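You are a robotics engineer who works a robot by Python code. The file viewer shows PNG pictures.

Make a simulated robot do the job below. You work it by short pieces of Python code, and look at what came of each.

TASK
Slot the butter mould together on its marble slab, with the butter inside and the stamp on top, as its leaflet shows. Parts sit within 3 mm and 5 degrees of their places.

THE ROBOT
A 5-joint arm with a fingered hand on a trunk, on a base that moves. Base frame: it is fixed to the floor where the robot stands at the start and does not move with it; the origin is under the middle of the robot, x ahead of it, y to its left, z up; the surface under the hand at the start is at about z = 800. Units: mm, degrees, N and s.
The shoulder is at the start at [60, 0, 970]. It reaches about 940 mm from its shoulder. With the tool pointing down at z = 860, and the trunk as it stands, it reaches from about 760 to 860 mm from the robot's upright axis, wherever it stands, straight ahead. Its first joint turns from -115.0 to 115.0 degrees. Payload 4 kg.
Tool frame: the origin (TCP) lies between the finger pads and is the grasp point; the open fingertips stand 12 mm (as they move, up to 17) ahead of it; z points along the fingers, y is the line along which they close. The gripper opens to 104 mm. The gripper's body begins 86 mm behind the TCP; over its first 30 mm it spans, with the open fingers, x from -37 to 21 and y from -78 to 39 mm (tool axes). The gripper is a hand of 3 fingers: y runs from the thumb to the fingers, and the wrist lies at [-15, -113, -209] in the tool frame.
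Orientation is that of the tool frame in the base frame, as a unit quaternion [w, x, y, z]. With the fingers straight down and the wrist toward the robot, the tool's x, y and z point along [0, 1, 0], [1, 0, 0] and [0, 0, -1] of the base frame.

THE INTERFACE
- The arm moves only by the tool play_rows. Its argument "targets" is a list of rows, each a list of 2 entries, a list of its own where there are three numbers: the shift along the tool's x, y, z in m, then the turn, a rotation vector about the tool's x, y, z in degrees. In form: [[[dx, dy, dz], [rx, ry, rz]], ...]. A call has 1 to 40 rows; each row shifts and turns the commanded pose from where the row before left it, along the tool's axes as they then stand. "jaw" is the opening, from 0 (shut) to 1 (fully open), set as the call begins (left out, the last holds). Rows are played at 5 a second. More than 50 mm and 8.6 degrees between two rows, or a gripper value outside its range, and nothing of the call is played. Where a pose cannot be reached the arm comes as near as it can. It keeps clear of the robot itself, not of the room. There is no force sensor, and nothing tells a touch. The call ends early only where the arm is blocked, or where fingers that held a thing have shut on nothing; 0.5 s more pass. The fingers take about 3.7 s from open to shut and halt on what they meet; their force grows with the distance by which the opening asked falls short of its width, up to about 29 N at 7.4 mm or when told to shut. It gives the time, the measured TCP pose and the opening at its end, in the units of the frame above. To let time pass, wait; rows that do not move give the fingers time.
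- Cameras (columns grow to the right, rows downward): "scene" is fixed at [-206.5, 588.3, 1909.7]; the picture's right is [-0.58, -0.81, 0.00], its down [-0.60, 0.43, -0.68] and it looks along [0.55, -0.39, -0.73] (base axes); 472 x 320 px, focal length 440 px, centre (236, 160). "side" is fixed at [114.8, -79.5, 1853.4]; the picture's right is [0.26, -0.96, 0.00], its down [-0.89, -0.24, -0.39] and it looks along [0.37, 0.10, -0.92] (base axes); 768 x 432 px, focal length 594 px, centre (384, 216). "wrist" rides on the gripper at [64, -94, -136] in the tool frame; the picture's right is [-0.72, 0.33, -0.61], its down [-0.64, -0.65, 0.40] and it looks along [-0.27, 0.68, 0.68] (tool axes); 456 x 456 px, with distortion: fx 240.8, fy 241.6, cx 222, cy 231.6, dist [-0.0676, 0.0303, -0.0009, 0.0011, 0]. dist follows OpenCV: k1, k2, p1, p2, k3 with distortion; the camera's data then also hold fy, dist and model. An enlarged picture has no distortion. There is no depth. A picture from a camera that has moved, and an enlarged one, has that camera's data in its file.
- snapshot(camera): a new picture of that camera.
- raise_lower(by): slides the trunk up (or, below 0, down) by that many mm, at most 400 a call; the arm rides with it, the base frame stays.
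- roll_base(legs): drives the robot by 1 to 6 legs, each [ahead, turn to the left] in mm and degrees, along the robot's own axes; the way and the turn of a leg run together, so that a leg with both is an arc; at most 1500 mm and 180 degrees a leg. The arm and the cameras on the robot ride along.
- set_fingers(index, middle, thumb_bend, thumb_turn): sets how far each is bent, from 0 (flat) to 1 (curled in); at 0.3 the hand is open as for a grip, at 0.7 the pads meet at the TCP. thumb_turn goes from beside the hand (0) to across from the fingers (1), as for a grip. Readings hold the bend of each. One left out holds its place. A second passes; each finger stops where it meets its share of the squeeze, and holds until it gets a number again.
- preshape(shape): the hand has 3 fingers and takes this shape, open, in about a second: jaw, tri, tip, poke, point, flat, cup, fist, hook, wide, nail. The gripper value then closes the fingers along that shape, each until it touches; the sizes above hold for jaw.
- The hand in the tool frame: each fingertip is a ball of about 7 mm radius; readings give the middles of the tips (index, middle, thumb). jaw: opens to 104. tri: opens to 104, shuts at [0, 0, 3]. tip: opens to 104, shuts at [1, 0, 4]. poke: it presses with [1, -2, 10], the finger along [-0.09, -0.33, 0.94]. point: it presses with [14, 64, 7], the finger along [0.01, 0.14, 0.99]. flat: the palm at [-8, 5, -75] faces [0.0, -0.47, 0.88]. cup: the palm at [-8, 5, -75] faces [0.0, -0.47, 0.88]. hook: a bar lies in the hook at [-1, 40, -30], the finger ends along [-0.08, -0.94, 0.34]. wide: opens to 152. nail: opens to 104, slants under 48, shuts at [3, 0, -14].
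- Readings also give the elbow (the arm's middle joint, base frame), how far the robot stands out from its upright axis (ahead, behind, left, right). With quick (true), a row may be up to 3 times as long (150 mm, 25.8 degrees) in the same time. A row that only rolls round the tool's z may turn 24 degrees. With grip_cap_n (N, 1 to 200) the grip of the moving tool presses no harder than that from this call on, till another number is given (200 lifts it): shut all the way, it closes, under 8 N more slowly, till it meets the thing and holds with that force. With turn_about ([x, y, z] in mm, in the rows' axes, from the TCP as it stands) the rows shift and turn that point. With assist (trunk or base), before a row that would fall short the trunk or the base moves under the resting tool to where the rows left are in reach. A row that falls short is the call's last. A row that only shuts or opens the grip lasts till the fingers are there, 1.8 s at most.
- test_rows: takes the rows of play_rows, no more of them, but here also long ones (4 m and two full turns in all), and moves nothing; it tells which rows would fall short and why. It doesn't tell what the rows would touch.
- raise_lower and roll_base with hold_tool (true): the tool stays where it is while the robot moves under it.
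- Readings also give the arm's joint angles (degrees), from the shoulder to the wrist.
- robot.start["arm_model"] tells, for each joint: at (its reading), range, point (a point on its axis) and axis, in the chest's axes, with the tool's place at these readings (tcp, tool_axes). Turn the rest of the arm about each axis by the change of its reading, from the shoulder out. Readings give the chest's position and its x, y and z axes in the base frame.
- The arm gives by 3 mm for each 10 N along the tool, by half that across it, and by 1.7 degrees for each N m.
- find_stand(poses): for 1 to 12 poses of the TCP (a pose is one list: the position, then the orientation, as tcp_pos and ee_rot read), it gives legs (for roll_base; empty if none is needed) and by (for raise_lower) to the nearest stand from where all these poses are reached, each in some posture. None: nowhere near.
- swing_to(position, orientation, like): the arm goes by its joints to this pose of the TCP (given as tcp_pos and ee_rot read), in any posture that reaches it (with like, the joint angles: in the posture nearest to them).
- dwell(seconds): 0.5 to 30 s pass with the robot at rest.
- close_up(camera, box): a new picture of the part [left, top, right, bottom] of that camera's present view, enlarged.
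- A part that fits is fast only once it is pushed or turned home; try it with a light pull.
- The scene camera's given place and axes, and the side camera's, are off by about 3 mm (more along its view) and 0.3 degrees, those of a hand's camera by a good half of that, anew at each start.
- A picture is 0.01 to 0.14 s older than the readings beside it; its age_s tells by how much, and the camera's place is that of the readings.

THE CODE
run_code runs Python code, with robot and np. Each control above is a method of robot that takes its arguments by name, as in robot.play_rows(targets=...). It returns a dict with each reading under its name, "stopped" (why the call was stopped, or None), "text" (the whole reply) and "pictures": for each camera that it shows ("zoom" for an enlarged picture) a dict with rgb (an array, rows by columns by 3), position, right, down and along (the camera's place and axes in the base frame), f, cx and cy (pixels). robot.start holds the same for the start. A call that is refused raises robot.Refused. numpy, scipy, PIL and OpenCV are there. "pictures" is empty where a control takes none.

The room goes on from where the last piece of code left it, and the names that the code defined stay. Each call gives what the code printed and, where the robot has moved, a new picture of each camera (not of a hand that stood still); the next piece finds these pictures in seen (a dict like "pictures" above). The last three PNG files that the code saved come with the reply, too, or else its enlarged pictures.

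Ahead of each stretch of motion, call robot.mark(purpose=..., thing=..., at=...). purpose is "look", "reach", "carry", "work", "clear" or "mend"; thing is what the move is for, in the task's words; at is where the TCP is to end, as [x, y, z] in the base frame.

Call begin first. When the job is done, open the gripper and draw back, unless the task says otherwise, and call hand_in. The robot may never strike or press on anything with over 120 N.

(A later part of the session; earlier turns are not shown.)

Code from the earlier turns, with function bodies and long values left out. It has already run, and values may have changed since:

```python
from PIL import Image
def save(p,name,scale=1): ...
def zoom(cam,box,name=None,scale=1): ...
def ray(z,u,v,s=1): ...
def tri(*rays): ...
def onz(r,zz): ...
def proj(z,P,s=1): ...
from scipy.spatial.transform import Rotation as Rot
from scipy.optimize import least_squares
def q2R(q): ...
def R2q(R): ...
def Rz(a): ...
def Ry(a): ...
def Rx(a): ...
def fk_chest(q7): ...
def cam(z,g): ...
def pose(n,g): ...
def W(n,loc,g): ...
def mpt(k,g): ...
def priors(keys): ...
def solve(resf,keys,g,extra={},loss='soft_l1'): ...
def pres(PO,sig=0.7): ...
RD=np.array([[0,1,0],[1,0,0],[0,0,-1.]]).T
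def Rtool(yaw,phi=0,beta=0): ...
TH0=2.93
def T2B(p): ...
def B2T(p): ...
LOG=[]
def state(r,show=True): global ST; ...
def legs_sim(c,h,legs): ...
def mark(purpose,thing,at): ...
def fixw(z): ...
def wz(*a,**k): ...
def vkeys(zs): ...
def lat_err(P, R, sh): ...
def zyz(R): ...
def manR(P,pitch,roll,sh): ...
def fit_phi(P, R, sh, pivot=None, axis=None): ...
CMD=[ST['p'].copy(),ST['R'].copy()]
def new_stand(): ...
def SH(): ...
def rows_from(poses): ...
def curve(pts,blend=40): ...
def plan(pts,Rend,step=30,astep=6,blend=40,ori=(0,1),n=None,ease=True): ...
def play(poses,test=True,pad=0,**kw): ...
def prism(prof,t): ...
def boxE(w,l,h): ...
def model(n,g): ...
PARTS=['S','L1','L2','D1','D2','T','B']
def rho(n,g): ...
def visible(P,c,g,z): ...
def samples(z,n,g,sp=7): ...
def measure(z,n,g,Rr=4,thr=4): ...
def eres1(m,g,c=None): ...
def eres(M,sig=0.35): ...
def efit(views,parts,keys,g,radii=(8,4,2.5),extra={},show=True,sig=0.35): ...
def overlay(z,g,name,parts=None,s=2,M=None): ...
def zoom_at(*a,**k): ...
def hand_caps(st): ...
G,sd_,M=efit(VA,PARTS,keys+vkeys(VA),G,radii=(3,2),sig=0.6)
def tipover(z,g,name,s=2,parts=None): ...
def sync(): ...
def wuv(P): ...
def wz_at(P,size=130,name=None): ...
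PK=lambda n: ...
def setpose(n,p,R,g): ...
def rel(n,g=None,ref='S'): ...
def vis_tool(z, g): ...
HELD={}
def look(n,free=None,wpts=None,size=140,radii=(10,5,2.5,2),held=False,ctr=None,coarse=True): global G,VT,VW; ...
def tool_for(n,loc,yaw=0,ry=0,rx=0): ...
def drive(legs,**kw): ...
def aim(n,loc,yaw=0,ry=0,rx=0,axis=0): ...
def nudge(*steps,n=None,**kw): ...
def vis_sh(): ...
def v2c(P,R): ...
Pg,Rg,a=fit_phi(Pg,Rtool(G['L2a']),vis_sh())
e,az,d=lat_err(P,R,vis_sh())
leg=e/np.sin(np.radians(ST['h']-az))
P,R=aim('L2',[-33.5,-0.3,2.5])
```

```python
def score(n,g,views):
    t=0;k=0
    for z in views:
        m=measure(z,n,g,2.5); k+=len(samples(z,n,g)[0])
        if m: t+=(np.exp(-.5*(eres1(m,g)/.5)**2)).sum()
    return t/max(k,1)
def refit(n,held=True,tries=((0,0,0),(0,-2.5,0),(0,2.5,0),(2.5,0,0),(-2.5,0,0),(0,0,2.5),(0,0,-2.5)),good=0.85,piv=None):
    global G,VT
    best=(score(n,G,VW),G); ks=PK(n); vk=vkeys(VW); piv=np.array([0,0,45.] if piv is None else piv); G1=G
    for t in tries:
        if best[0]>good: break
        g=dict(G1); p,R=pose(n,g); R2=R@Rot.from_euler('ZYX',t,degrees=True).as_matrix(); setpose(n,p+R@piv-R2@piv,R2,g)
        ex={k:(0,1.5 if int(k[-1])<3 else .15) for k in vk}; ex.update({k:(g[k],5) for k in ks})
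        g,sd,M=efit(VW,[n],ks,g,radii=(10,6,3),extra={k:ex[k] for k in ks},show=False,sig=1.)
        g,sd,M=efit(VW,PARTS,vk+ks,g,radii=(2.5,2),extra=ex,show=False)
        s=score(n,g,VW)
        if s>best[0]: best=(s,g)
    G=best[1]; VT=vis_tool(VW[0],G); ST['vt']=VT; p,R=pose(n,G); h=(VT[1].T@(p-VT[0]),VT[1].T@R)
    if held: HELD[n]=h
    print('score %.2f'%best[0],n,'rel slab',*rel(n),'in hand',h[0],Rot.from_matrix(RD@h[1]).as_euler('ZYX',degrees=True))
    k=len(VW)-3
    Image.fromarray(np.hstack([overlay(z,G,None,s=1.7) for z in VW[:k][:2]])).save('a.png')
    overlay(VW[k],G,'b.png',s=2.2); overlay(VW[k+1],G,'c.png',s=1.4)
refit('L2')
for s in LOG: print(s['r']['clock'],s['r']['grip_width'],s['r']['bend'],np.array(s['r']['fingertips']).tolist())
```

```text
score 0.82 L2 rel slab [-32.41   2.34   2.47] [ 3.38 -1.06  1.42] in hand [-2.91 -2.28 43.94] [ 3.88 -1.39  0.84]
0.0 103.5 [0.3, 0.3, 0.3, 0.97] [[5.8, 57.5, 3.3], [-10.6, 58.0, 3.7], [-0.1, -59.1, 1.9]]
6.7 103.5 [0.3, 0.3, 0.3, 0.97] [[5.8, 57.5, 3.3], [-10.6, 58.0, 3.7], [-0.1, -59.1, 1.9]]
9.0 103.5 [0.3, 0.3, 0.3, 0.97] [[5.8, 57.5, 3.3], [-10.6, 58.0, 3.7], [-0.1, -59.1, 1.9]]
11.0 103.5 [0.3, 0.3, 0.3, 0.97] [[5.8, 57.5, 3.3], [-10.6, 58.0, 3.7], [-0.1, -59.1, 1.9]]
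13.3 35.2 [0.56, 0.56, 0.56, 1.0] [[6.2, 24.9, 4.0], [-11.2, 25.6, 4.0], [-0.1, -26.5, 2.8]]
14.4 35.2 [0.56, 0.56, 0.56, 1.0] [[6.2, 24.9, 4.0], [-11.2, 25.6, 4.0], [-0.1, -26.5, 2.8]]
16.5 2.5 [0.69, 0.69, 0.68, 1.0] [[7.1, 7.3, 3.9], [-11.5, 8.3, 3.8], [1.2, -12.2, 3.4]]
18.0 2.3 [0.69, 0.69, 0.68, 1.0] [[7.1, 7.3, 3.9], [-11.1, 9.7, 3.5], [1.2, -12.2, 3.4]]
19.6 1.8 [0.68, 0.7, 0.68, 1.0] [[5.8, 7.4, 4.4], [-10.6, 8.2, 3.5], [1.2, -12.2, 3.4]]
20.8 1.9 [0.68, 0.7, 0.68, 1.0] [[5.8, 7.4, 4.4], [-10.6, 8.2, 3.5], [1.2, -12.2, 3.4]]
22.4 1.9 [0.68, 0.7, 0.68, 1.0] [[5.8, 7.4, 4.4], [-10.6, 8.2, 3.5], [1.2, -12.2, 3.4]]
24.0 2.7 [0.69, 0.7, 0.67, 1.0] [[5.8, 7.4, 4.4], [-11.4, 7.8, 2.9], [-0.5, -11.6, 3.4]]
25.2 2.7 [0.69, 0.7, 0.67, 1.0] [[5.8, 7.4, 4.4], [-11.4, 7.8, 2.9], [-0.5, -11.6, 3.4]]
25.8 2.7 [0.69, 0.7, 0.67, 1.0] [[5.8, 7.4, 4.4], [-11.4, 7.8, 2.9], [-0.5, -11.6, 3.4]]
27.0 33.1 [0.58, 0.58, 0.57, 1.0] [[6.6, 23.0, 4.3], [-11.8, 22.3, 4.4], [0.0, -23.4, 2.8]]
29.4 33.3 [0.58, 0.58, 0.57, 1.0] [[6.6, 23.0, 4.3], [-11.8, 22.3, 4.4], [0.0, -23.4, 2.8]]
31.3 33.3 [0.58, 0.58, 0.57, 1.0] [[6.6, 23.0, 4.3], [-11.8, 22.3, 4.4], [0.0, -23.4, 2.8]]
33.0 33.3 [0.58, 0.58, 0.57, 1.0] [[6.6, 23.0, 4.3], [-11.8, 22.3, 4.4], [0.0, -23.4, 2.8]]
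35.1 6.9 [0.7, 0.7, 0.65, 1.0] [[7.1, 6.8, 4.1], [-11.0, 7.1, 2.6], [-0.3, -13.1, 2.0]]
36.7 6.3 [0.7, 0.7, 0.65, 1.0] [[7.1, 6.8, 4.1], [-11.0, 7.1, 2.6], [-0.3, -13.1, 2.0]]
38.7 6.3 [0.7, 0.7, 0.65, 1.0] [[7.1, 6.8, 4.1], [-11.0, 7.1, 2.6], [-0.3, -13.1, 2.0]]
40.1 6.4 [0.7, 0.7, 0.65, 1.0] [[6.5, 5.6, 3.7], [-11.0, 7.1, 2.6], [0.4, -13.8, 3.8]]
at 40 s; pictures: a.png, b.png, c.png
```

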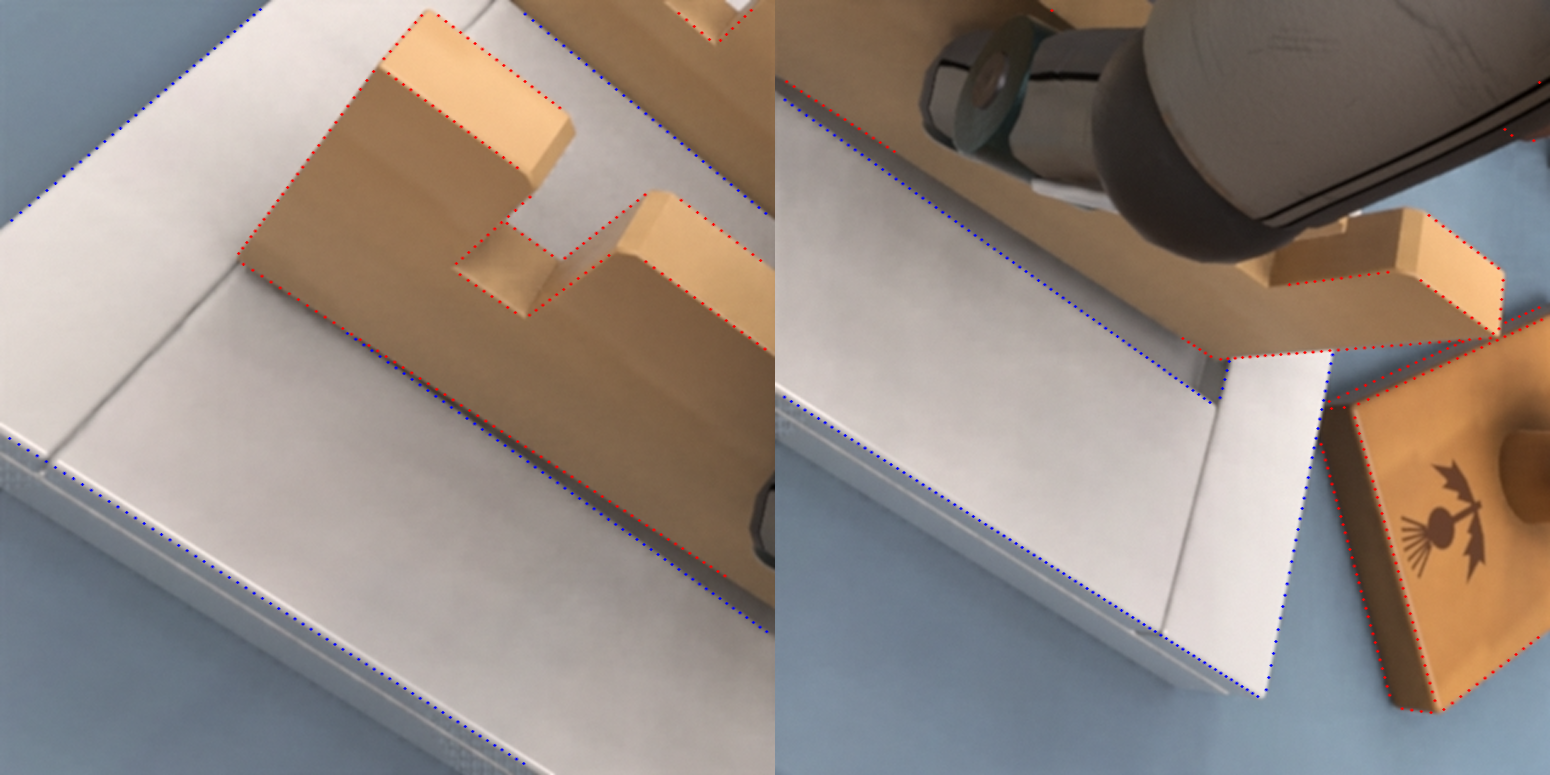

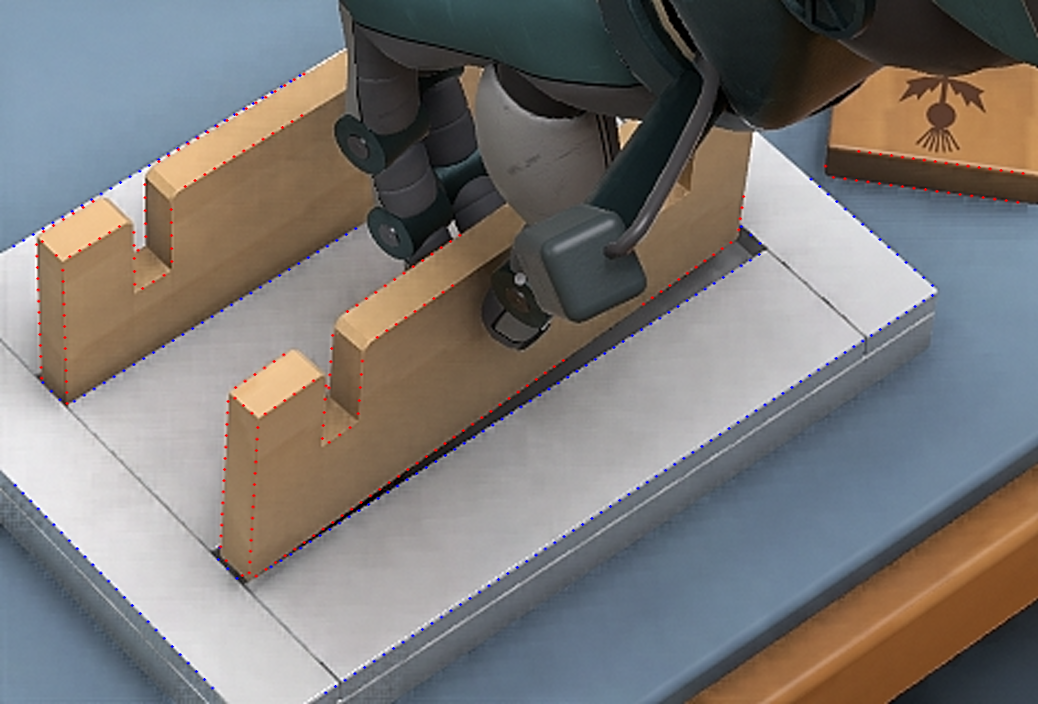

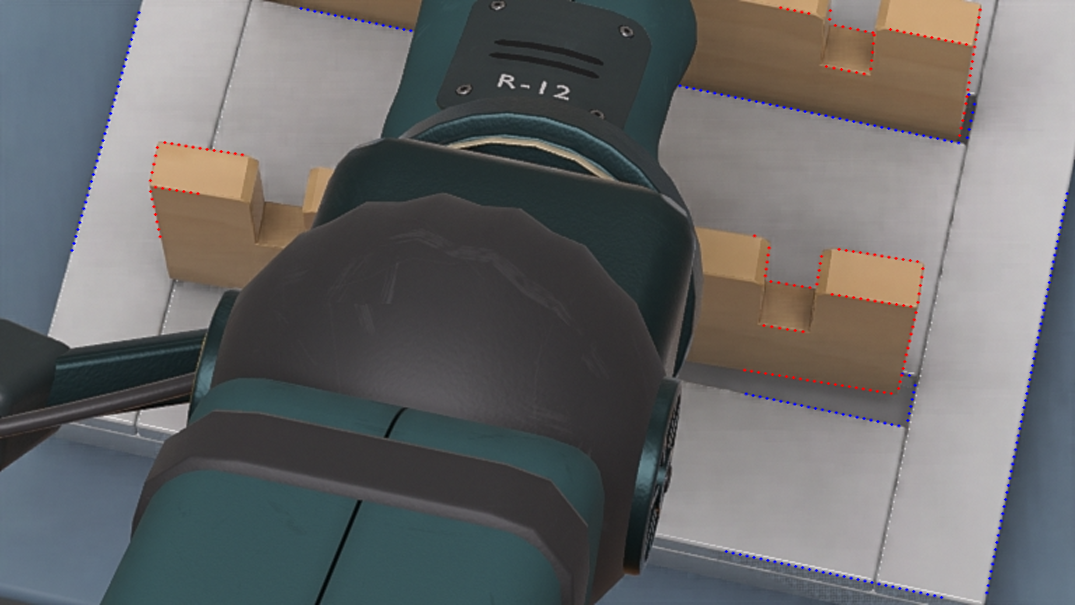

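```python
P,R=aim('L2',[-33.6,1.0,5.6])
r=play(plan([P],R,n=6))
look('L2',held=True); refit('L2',good=0.75)
```

```text
forced turn about part axis 0 3.47
t 41.8 stopped: None | tcpT [456.09  13.6  885.1 ] yaw/pitch/roll T [-3.69  2.28  2.42] grip 6.4 q [75.1, 11.8, 0.0, 117.7, 0.0, 15.7, 4.3]
   baseT [-69.41 -59.72 969.87] headT 74.84 shT [-53.73  -1.8  969.87] | chest [-70.06 -58.09 970.4 ] odo [-66.0, -65.3, 77.9] tips [[6.5, 5.6, 3.7], [-11.0, 7.1, 2.6], [0.4, -13.8, 3.8]]
   rows 6 meas-cmd T [ 0.41 -0.44  1.06] [-0.1   0.27  0.1 ]
edge pts 1474 median px 0.17 out 0.02
vision-reading T [ 0.69  0.58 -1.08] [0.06 0.02 0.07]
L2 rel slab [-34.85   1.1    5.57] [0.08 0.56 3.4 ] sd [0.02 0.02 0.05 0.01 0.03 0.02]
in hand [-2.92 -2.14 44.  ] [ 3.9  -1.58  0.77]
score 0.82 L2 rel slab [-34.85   1.1    5.57] [0.08 0.56 3.4 ] in hand [-2.92 -2.14 44.  ] [ 3.9  -1.58  0.77]
at 42 s; pictures: scene, wrist, side, a.png, b.png, c.png
```

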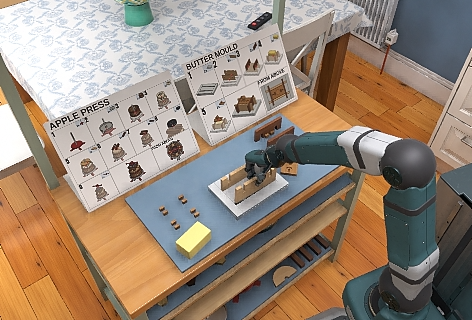

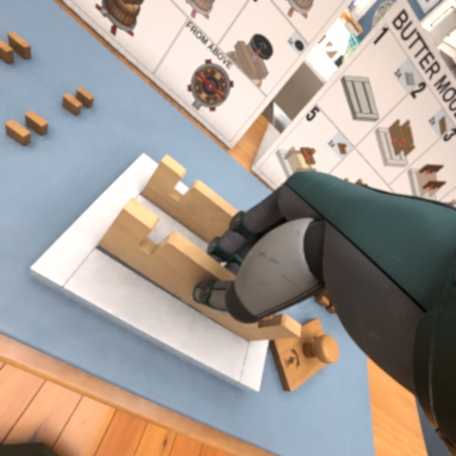

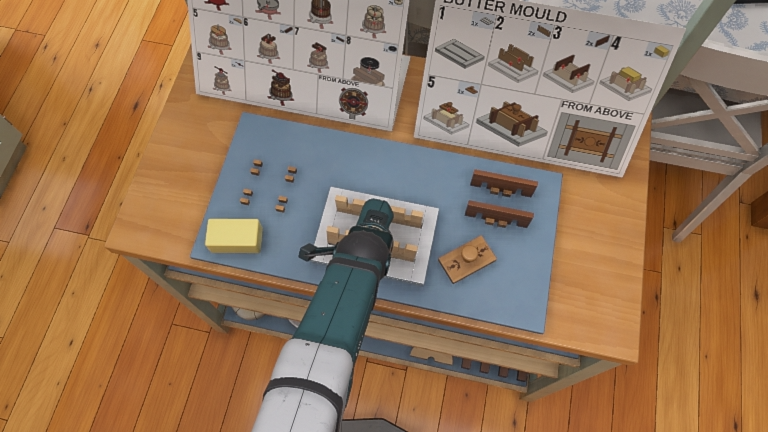

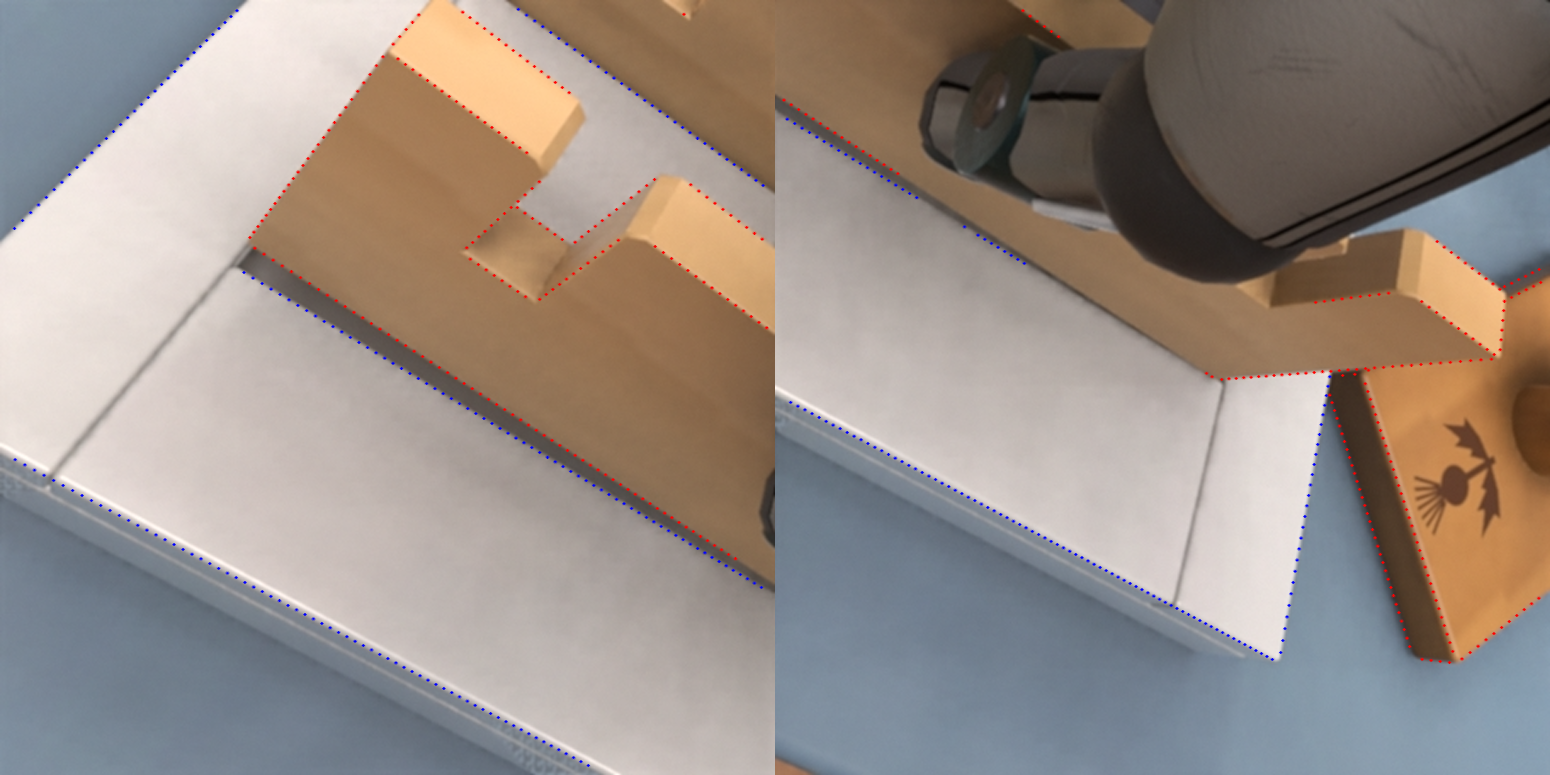

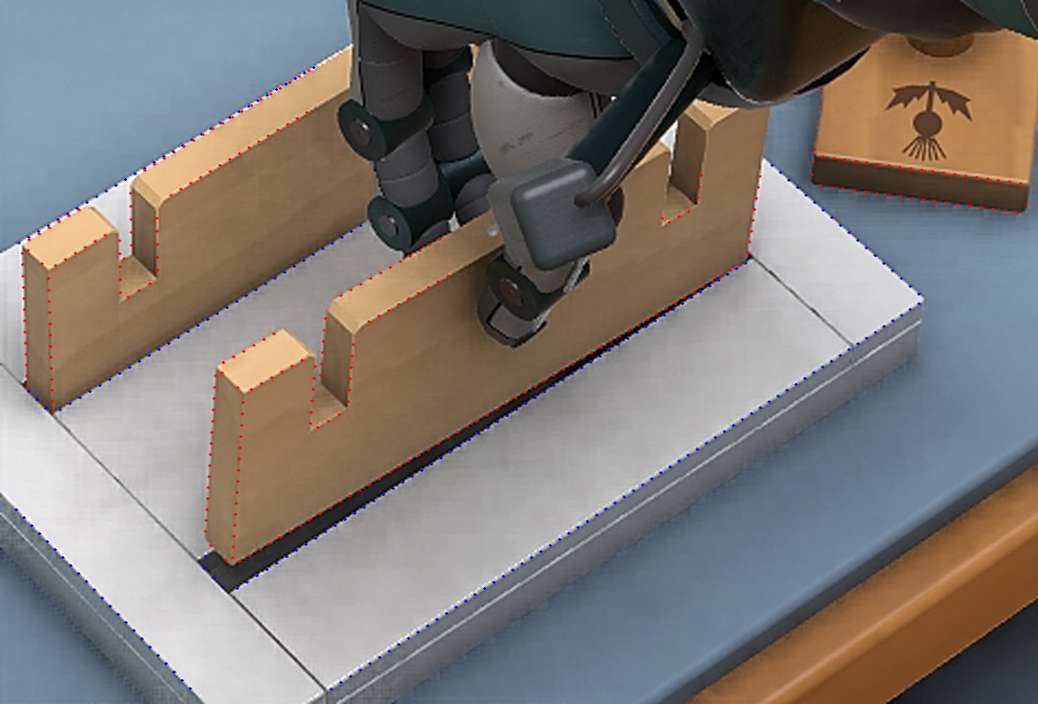

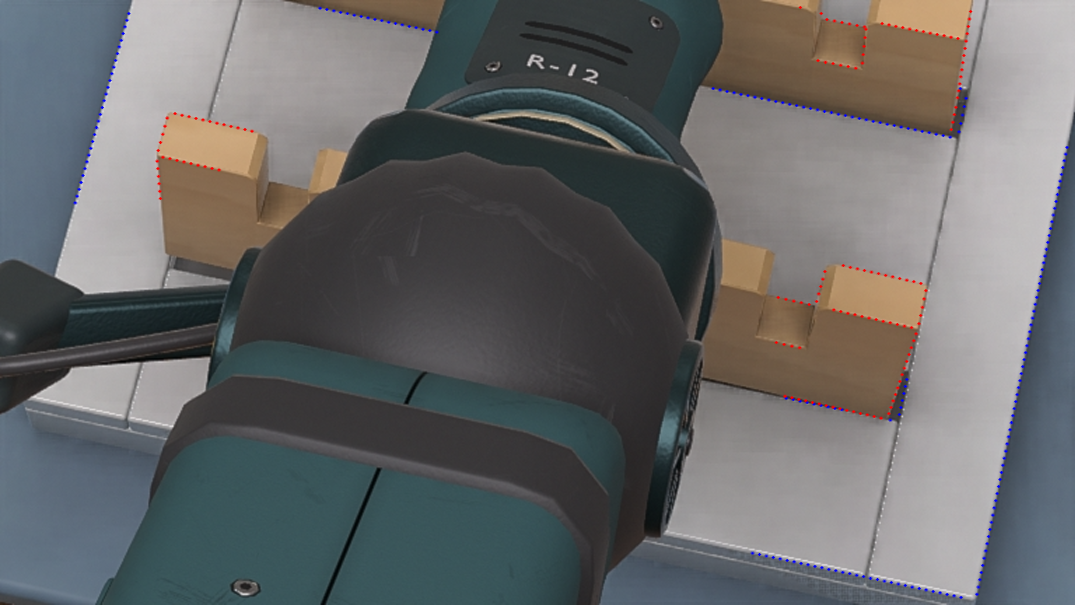

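```python
r=nudge([1.15,-0.3,-0.2],[0,-0.5,-6.3],n=6)
look('L2',held=True); refit('L2',good=0.75)
```

```text
t 43.4 stopped: None | tcpT [457.91  12.01 878.1 ] yaw/pitch/roll T [-3.69  2.28  2.42] grip 7.0 q [75.2, 12.6, 0.0, 117.8, 0.0, 14.8, 4.2]
   baseT [-68.96 -60.52 969.04] headT 74.86 shT [-53.3   -2.6  969.04] | chest [-70.06 -58.09 970.4 ] odo [-66.0, -65.3, 77.9] tips [[6.5, 5.6, 3.7], [-11.0, 7.1, 2.6], [-0.2, -13.4, 2.3]]
   rows 6 meas-cmd T [ 1.08 -1.23  0.56] [-0.1   0.27  0.19]
edge pts 1471 median px 0.15 out 0.03
vision-reading T [0.31 1.2  0.1 ] [ 0.01 -0.06  0.07]
L2 rel slab [-33.72   0.21   0.04] [-0.15  0.96  3.28] sd [0.02 0.03 0.05 0.02 0.03 0.02]
in hand [-2.81 -2.53 43.72] [ 3.65 -1.11  0.71]
score 0.79 L2 rel slab [-33.72   0.21   0.04] [-0.15  0.96  3.28] in hand [-2.81 -2.53 43.72] [ 3.65 -1.11  0.71]
at 43 s; pictures: scene, wrist, side, a.png, b.png, c.png
```

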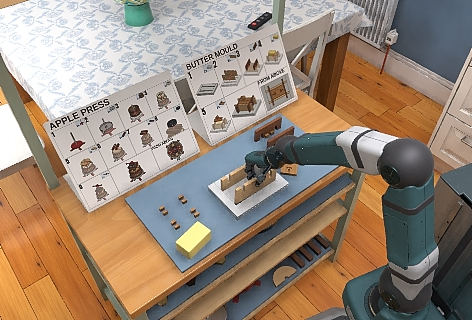

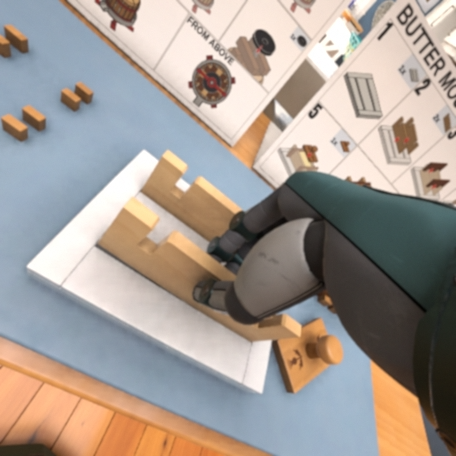

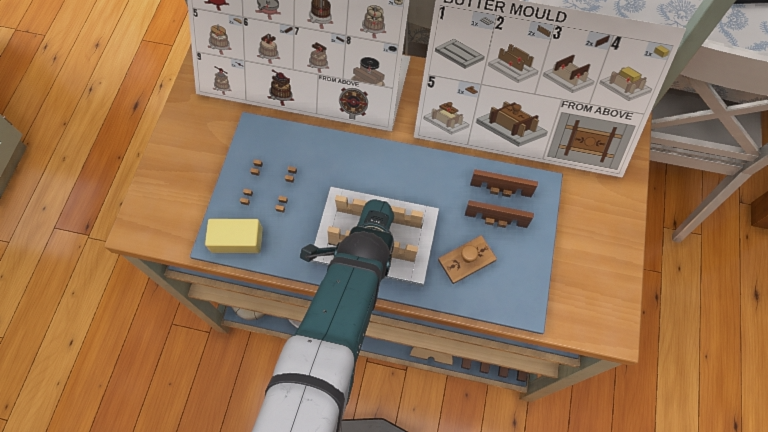

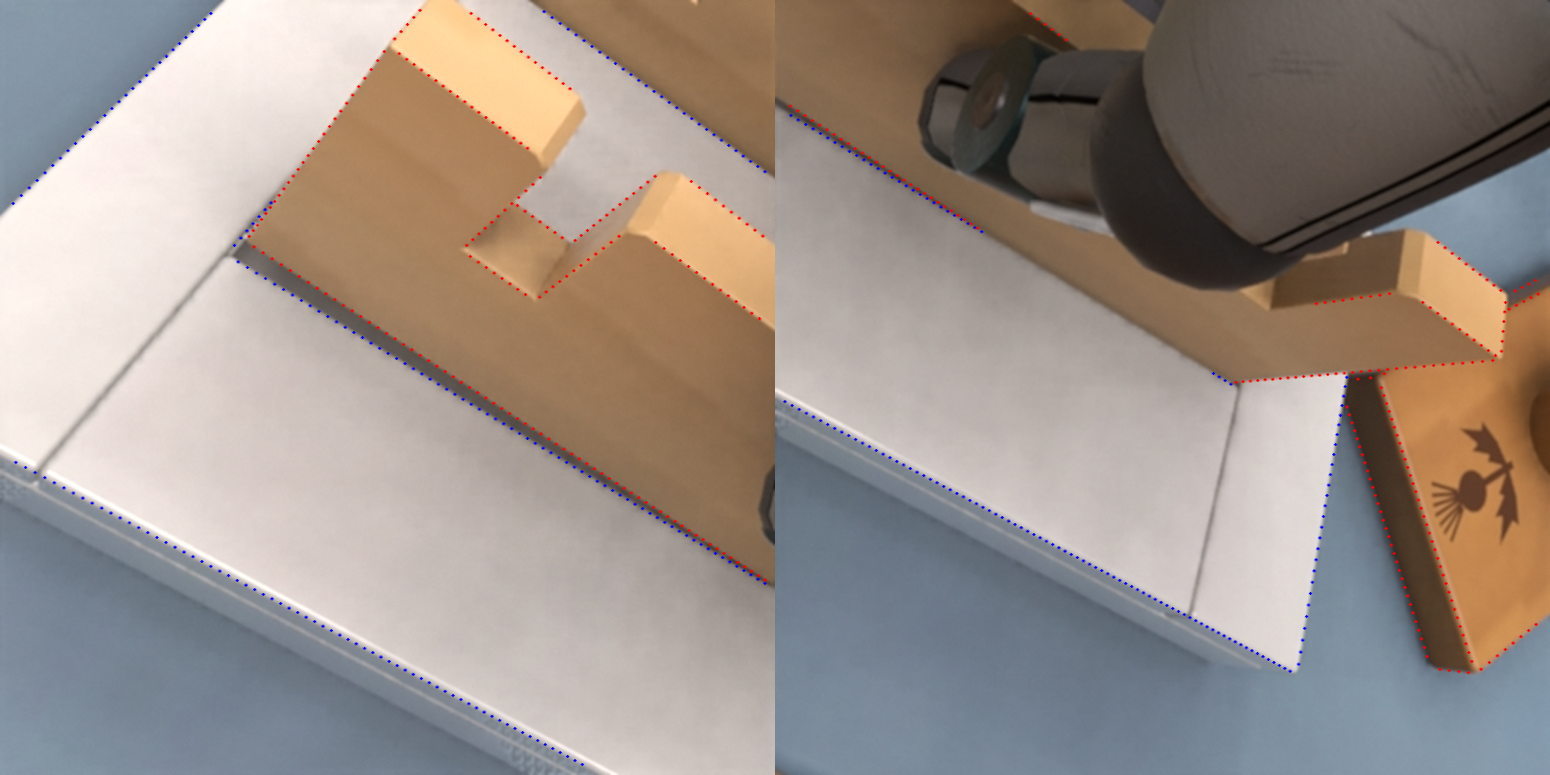

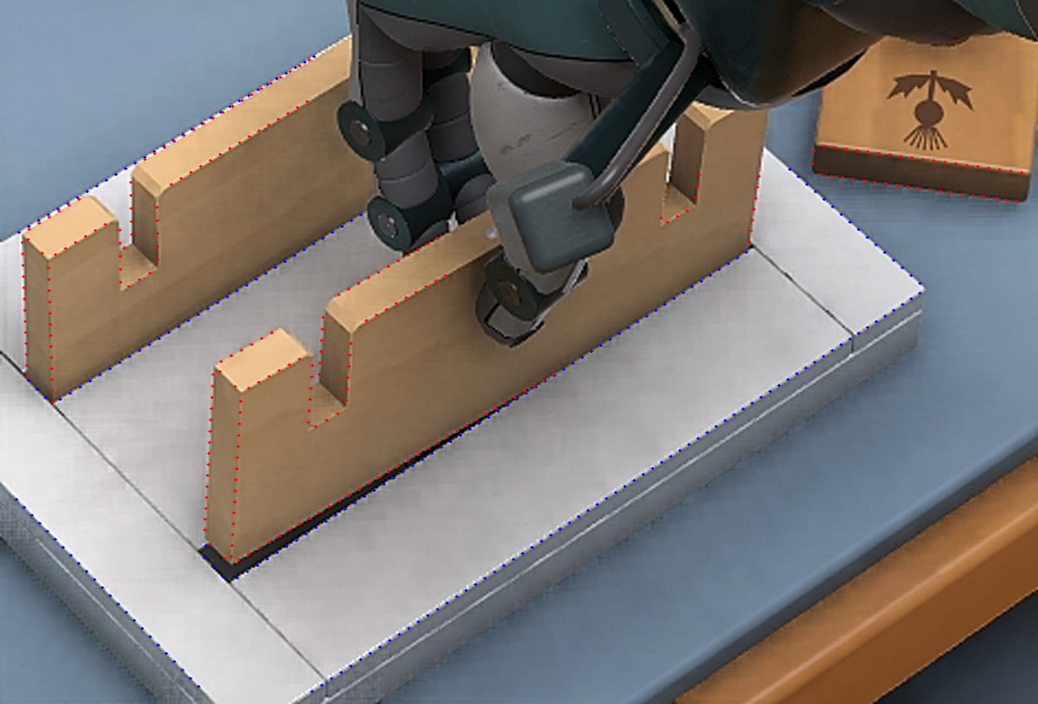

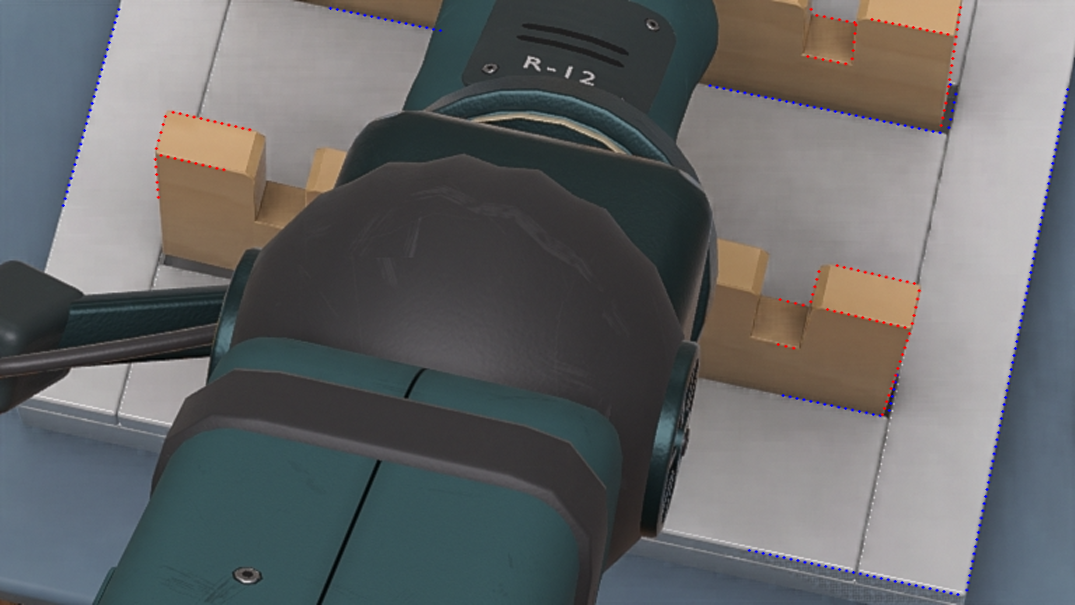

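```python
gp=np.array([-1,-3,3.5]); h=HELD['L2']; gb=h[1].T@(gp-h[0]); print(gb)
tgt=W('S',np.array([-33.5,0.3,G['SH']-7.2])+gb,G)
_,p0,r0=zyz(VT[1]); print(p0,r0)
Rn=manR(tgt,144.0,2.0,vis_sh()); Pn=tgt-Rn@gp; Rn=manR(Pn,144.0,2.0,vis_sh())
P,R=v2c(Pn,Rn); print(B2T(P-CMD[0]))
r=play(plan([CMD[0]+[0,0,-2.3],P],R,n=7,blend=1,ori=(0.28,1),ease=False))
look('L2',held=True); refit('L2',good=0.75)
```

```text
[ 0.42  2.33 40.2 ]
145.1559921133879 4.259058569733363
[-0.56  2.59 -7.25]
t 45.1 stopped: None | tcpT [457.23  16.25 870.7 ] yaw/pitch/roll T [-1.47  0.55  1.22] grip 6.7 q [74.8, 12.8, 0.0, 119.6, 0.0, 11.2, 2.1]
   baseT [-68.66 -59.95 969.49] headT 75.01 shT [-53.14  -1.99 969.49] | chest [-70.06 -58.09 970.4 ] odo [-66.0, -65.3, 77.9] tips [[7.1, 5.9, 4.2], [-11.0, 7.1, 2.6], [0.8, -13.6, 2.1]]
   rows 7 meas-cmd T [0.96 0.42 0.41] [-0.05 -0.25  0.16]
edge pts 1331 median px 0.17 out 0.03
vision-reading T [ 0.4  -0.08 -0.01] [ 0.03 -0.02  0.01]
L2 rel slab [-33.04   0.55  -7.46] [-0.28 -0.3  -0.04] sd [0.04 0.02 0.05 0.02 0.03 0.04]
in hand [-4.32 -2.52 43.6 ] [ 1.33 -0.8  -1.3 ]
score 0.82 L2 rel slab [-33.04   0.55  -7.46] [-0.28 -0.3  -0.04] in hand [-4.32 -2.52 43.6 ] [ 1.33 -0.8  -1.3 ]
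at 45 s; pictures: scene, wrist, side, a.png, b.png, c.png
```

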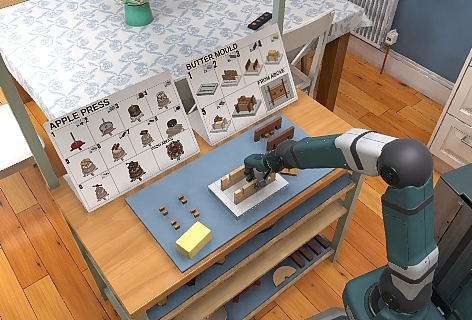

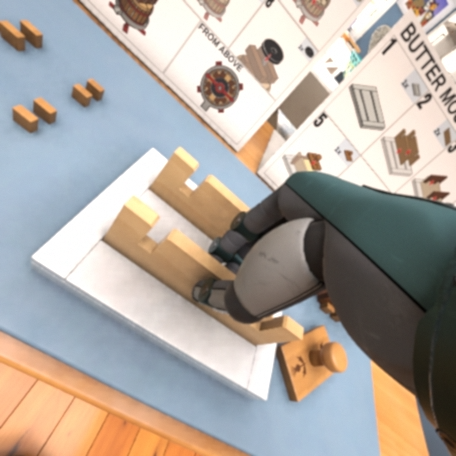

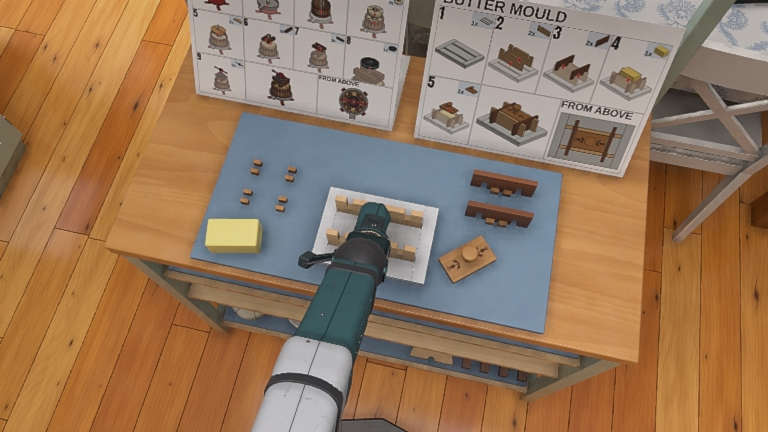

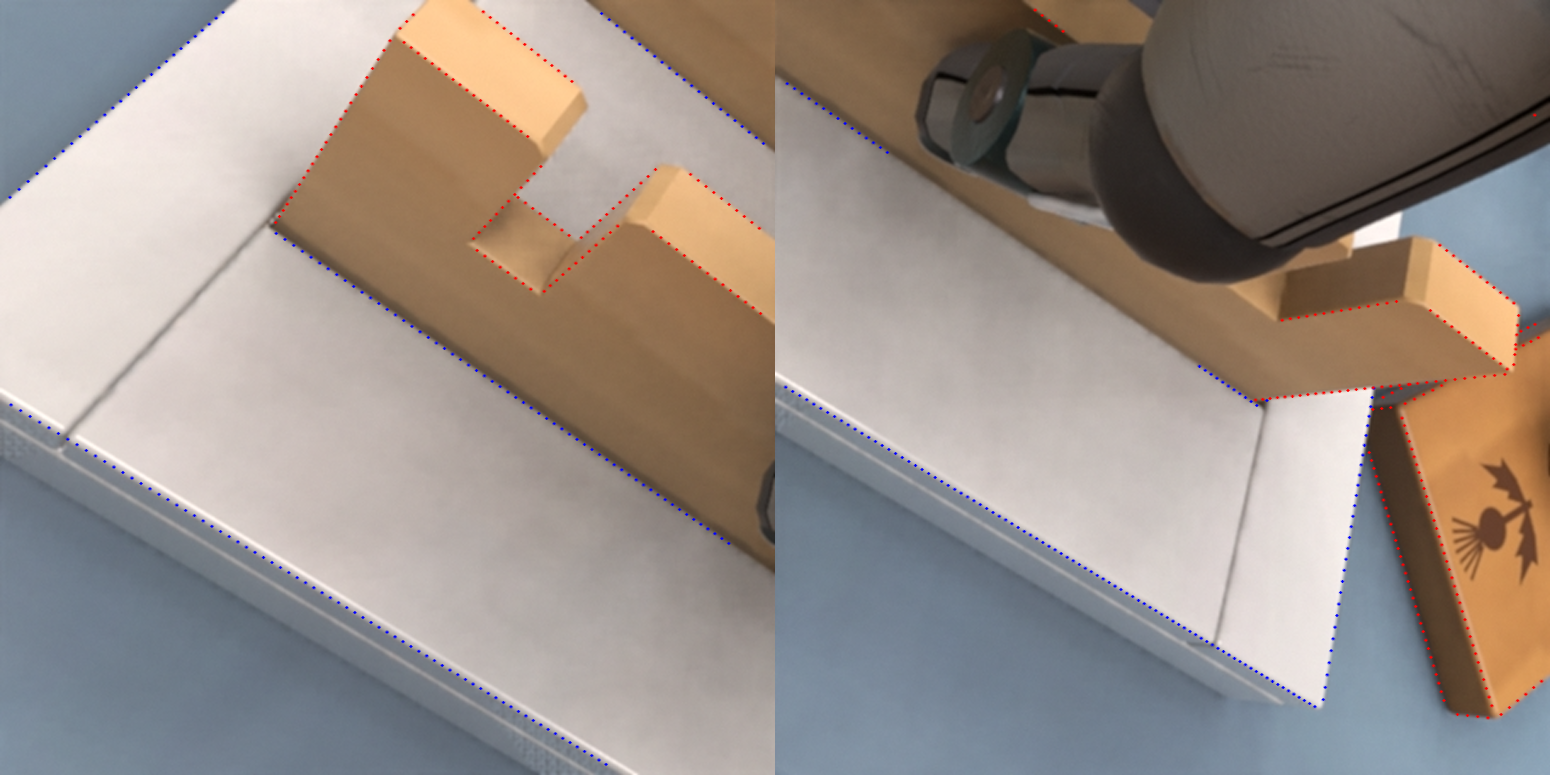

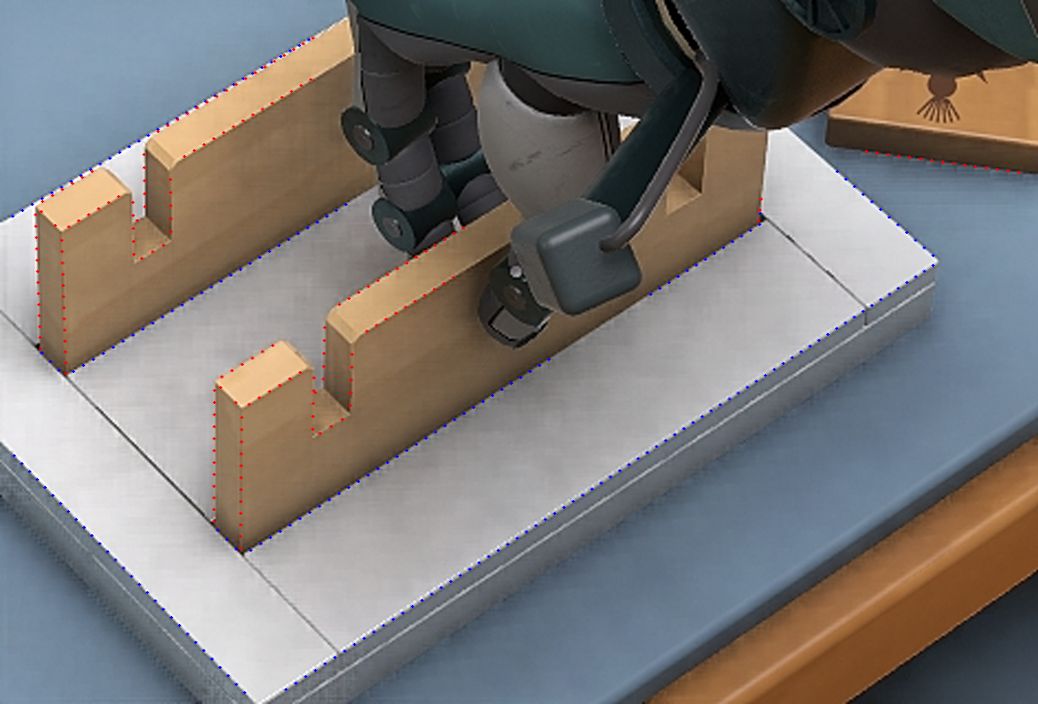

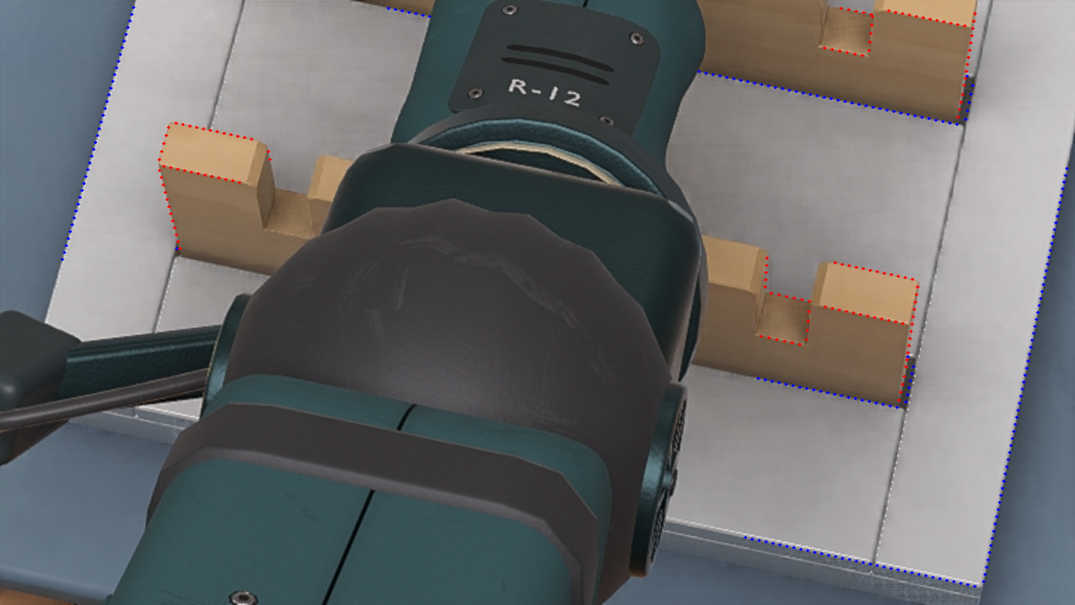

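```python
mark('clear','near light side board',CMD[0]+[0,0,60])
r=play([],test=False,pad=1,jaw=0.3)
r=nudge([0,0,60],step=18,ease=True)
def arc_to(P,R,d=None,turn=None,c=None,h=None,x0=None):
    c=(SH()-Rz(ST['h'])@[60,0,0]) if c is None else c; h=ST['h'] if h is None else h
    def f(x):
        cc,hh,s=legs_sim(c,h,[x]); e,az,dd=lat_err(P,R,s); return [e,dd-d if d else x[1]-turn]
    x=least_squares(f,x0 or [1,0.]).x; cc,hh,s=legs_sim(c,h,[x]); e,az,dd=lat_err(P,R,s)
    path=np.array([B2T([*legs_sim(c,h,[x*t])[0],0])[:2] for t in np.linspace(0,1,50)])
    cl=np.hypot(np.maximum(0,366-path[:,0]),np.maximum(0,np.maximum(-488-path[:,1],path[:,1]-512))).min()-288
    print('leg',x,'baseT',path[-1],'headT %.1f j1 %.1f d %.0f clearance %.0f umin %.0f e %.1f'%(hh-TH0,hh-az,dd,cl,path[:,0].min(),e))
    return x,cc,hh
PHI=-33
def dark_grasp(n,phi=None): return W(n,[1.8,-7,G['DH']-9.5],G),Rtool(G[n+'a'],PHI if phi is None else phi)
def dark_place(side): return W('S',[7,side*53.5+.6+1.8,G['SH']+43],G),Rtool(G['Sa']+90,PHI)
for t in (-12,-18,-24):
    print(t)
    x,c,h=arc_to(*dark_grasp('D2'),turn=t)
    x,c,h=arc_to(*dark_place(1),d=645,c=c,h=h,x0=[-800,60])
    x,c,h=arc_to(*dark_grasp('D1'),d=600,c=c,h=h,x0=[800,-60])
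    x,c,h=arc_to(*dark_place(-1),d=620,c=c,h=h,x0=[-800,60])
```

```text
t 46.3 stopped: None | tcpT [457.33  16.24 870.7 ] yaw/pitch/roll T [-1.63  0.55  1.22] grip 31.5 q [74.8, 12.8, 0.0, 119.6, 0.0, 11.2, 2.1]
   baseT [-68.77 -58.47 969.49] headT 74.85 shT [-53.09  -0.55 969.49] | chest [-70.06 -58.09 970.4 ] odo [-66.0, -65.3, 77.9] tips [[6.5, 22.2, 4.0], [-11.0, 23.3, 2.8], [-0.2, -24.3, 3.0]]
   rows 1 meas-cmd T [1.06 0.41 0.41] [-0.05 -0.25  0.  ]
t 47.8 stopped: None | tcpT [457.7   15.62 931.2 ] yaw/pitch/roll T [-1.63  0.55  1.22] grip 31.5 q [74.8, 7.3, 0.0, 115.4, 0.0, 20.8, 2.1]
   baseT [-68.86 -59.09 969.19] headT 74.85 shT [-53.18  -1.17 969.19] | chest [-70.06 -58.09 970.4 ] odo [-66.0, -65.3, 77.9] tips [[6.5, 22.2, 4.0], [-11.0, 23.3, 2.8], [-0.2, -24.3, 3.0]]
   rows 5 meas-cmd T [ 1.43 -0.21  0.91] [-0.05 -0.25  0.  ]
-12
leg [217.66 -12.  ] baseT [  9.29 143.54] headT 62.8 j1 98.6 d 523 clearance 69 umin -69 e -0.0
leg [-800.31   60.36] baseT [  49.67 -619.21] headT 123.2 j1 68.9 d 645 clearance 54 umin -74 e -0.0
leg [848.52 -60.95] baseT [ 11.03 188.94] headT 62.3 j1 98.0 d 600 clearance 54 umin -81 e -0.0
leg [-941.62   62.49] baseT [  65.86 -705.01] headT 124.8 j1 70.5 d 620 clearance 67 umin -88 e -0.0
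-18
leg [214.9 -18. ] baseT [ 18.46 136.19] headT 56.8 j1 92.6 d 505 clearance 60 umin -69 e 0.0
leg [-804.49   71.75] baseT [  54.24 -615.9 ] headT 128.6 j1 74.3 d 645 clearance 49 umin -86 e 0.0
leg [861.78 -70.53] baseT [  7.23 191.13] headT 58.1 j1 93.8 d 600 clearance 49 umin -99 e -0.0
leg [-956.62   71.93] baseT [  70.22 -701.67] headT 130.0 j1 75.7 d 620 clearance 71 umin -108 e -0.0
-24
leg [213.64 -24.  ] baseT [ 27.68 129.63] headT 50.8 j1 86.6 d 487 clearance 50 umin -69 e 0.0
leg [-811.72   83.05] baseT [  58.41 -612.24] headT 133.9 j1 79.6 d 645 clearance 44 umin -98 e 0.0
leg [877.24 -80.01] baseT [  3.6  193.58] headT 53.9 j1 89.6 d 600 clearance 44 umin -117 e 0.0
leg [-974.03   81.28] baseT [  74.2  -698.01] headT 135.2 j1 80.9 d 620 clearance 72 umin -128 e -0.0
at 48 s; pictures: scene, wrist, side
```

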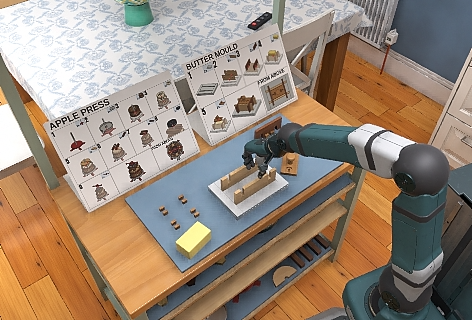

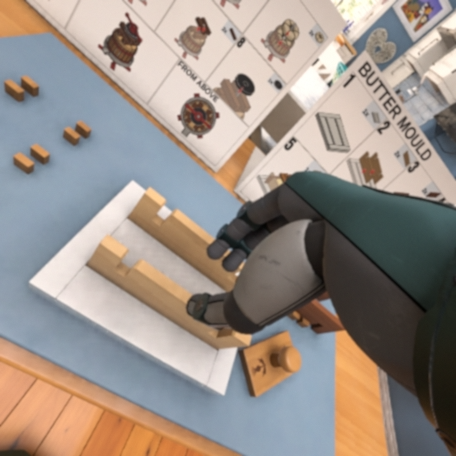

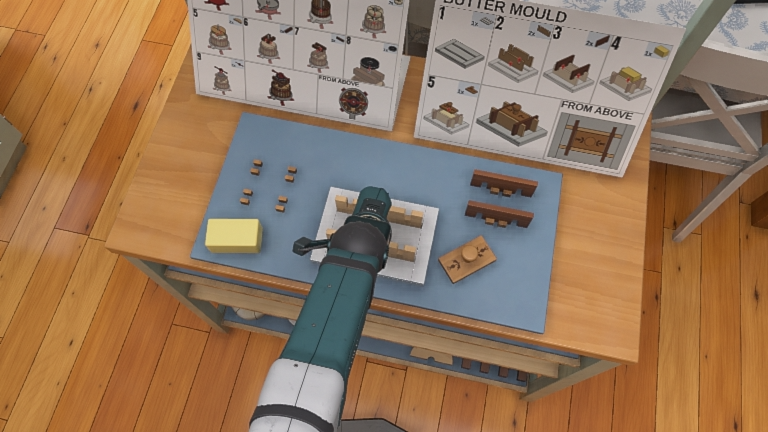

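```python
look('L2',free=['L1','L2'],ctr=W('S',[0,0,40],G),wpts=[W('S',[0,55,50],G),W('S',[-20,-55,50],G)],size=170)
Pg,Rg=dark_grasp('D2')
x,c,h=arc_to(Pg,Rg,turn=-12)
mark('reach','near dark end board of the butter mould',Pg)
r=drive([x]); print(lat_err(Pg,Rg,SH()))
Pg,Rg,a=fit_phi(Pg,Rg,SH()); print(a,zyz(Rg))
ps=plan([Pg+[0,0,80],Pg+[0,0,35]],Rg,step=30,astep=7,blend=45,ori=(0,0.88))
print(len(ps),robot.test_rows(targets=rows_from(ps+[(Pg,Rg)]))['text'])
```

```text
edge pts 1594 median px 0.11 out 0.02
vision-reading T [-0.05 -0.15 -0.47] [ 0.12 -0.02  0.15]
L1 rel slab [33.71  0.9  -7.68] [ 0.4  -0.12  0.09] sd [0.07 0.06 0.09 0.03 0.07 0.06]
L2 rel slab [-33.14   0.39  -7.51] [-0.32 -0.17 -0.06] sd [0.05 0.03 0.07 0.02 0.04 0.06]
in hand [ -5.26  -2.08 103.69] [ 1.31 -0.68 -1.41]
leg [217.66 -12.  ] baseT [  9.29 143.54] headT 62.8 j1 98.6 d 523 clearance 69 umin -69 e -0.0
t 49.5 stopped: None | tcpT [537.86 106.75 931.  ] yaw/pitch/roll T [-13.64   0.61   1.25] grip 31.5 q [74.9, 7.3, 0.0, 115.4, 0.0, 20.8, 2.0]
   baseT [  7.46 143.97 969.01] headT 62.86 shT [ 34.83 197.36 969.01] | chest [  9.05 143.62 969.4 ] odo [3.6, 142.6, 65.7] tips [[6.5, 22.2, 4.0], [-11.0, 23.3, 2.8], [-0.2, -24.3, 3.0]]
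   landed off T [-2.08  0.44  0.  ] head 0.01
(0.7213098339428171, np.float64(-32.782089927977516), 524.6003454600193)
0.07754608408636594 [-32.73 132.1  -47.09]
16 every row is in reach
fingertips at the last pose, as now bent (base frame): [[608.0, -176.0, 849.0], [610.0, -189.0, 859.0], [562.0, -183.0, 853.0]]
at 49 s; pictures: scene, wrist, side, a.png, b.png, c.png
```

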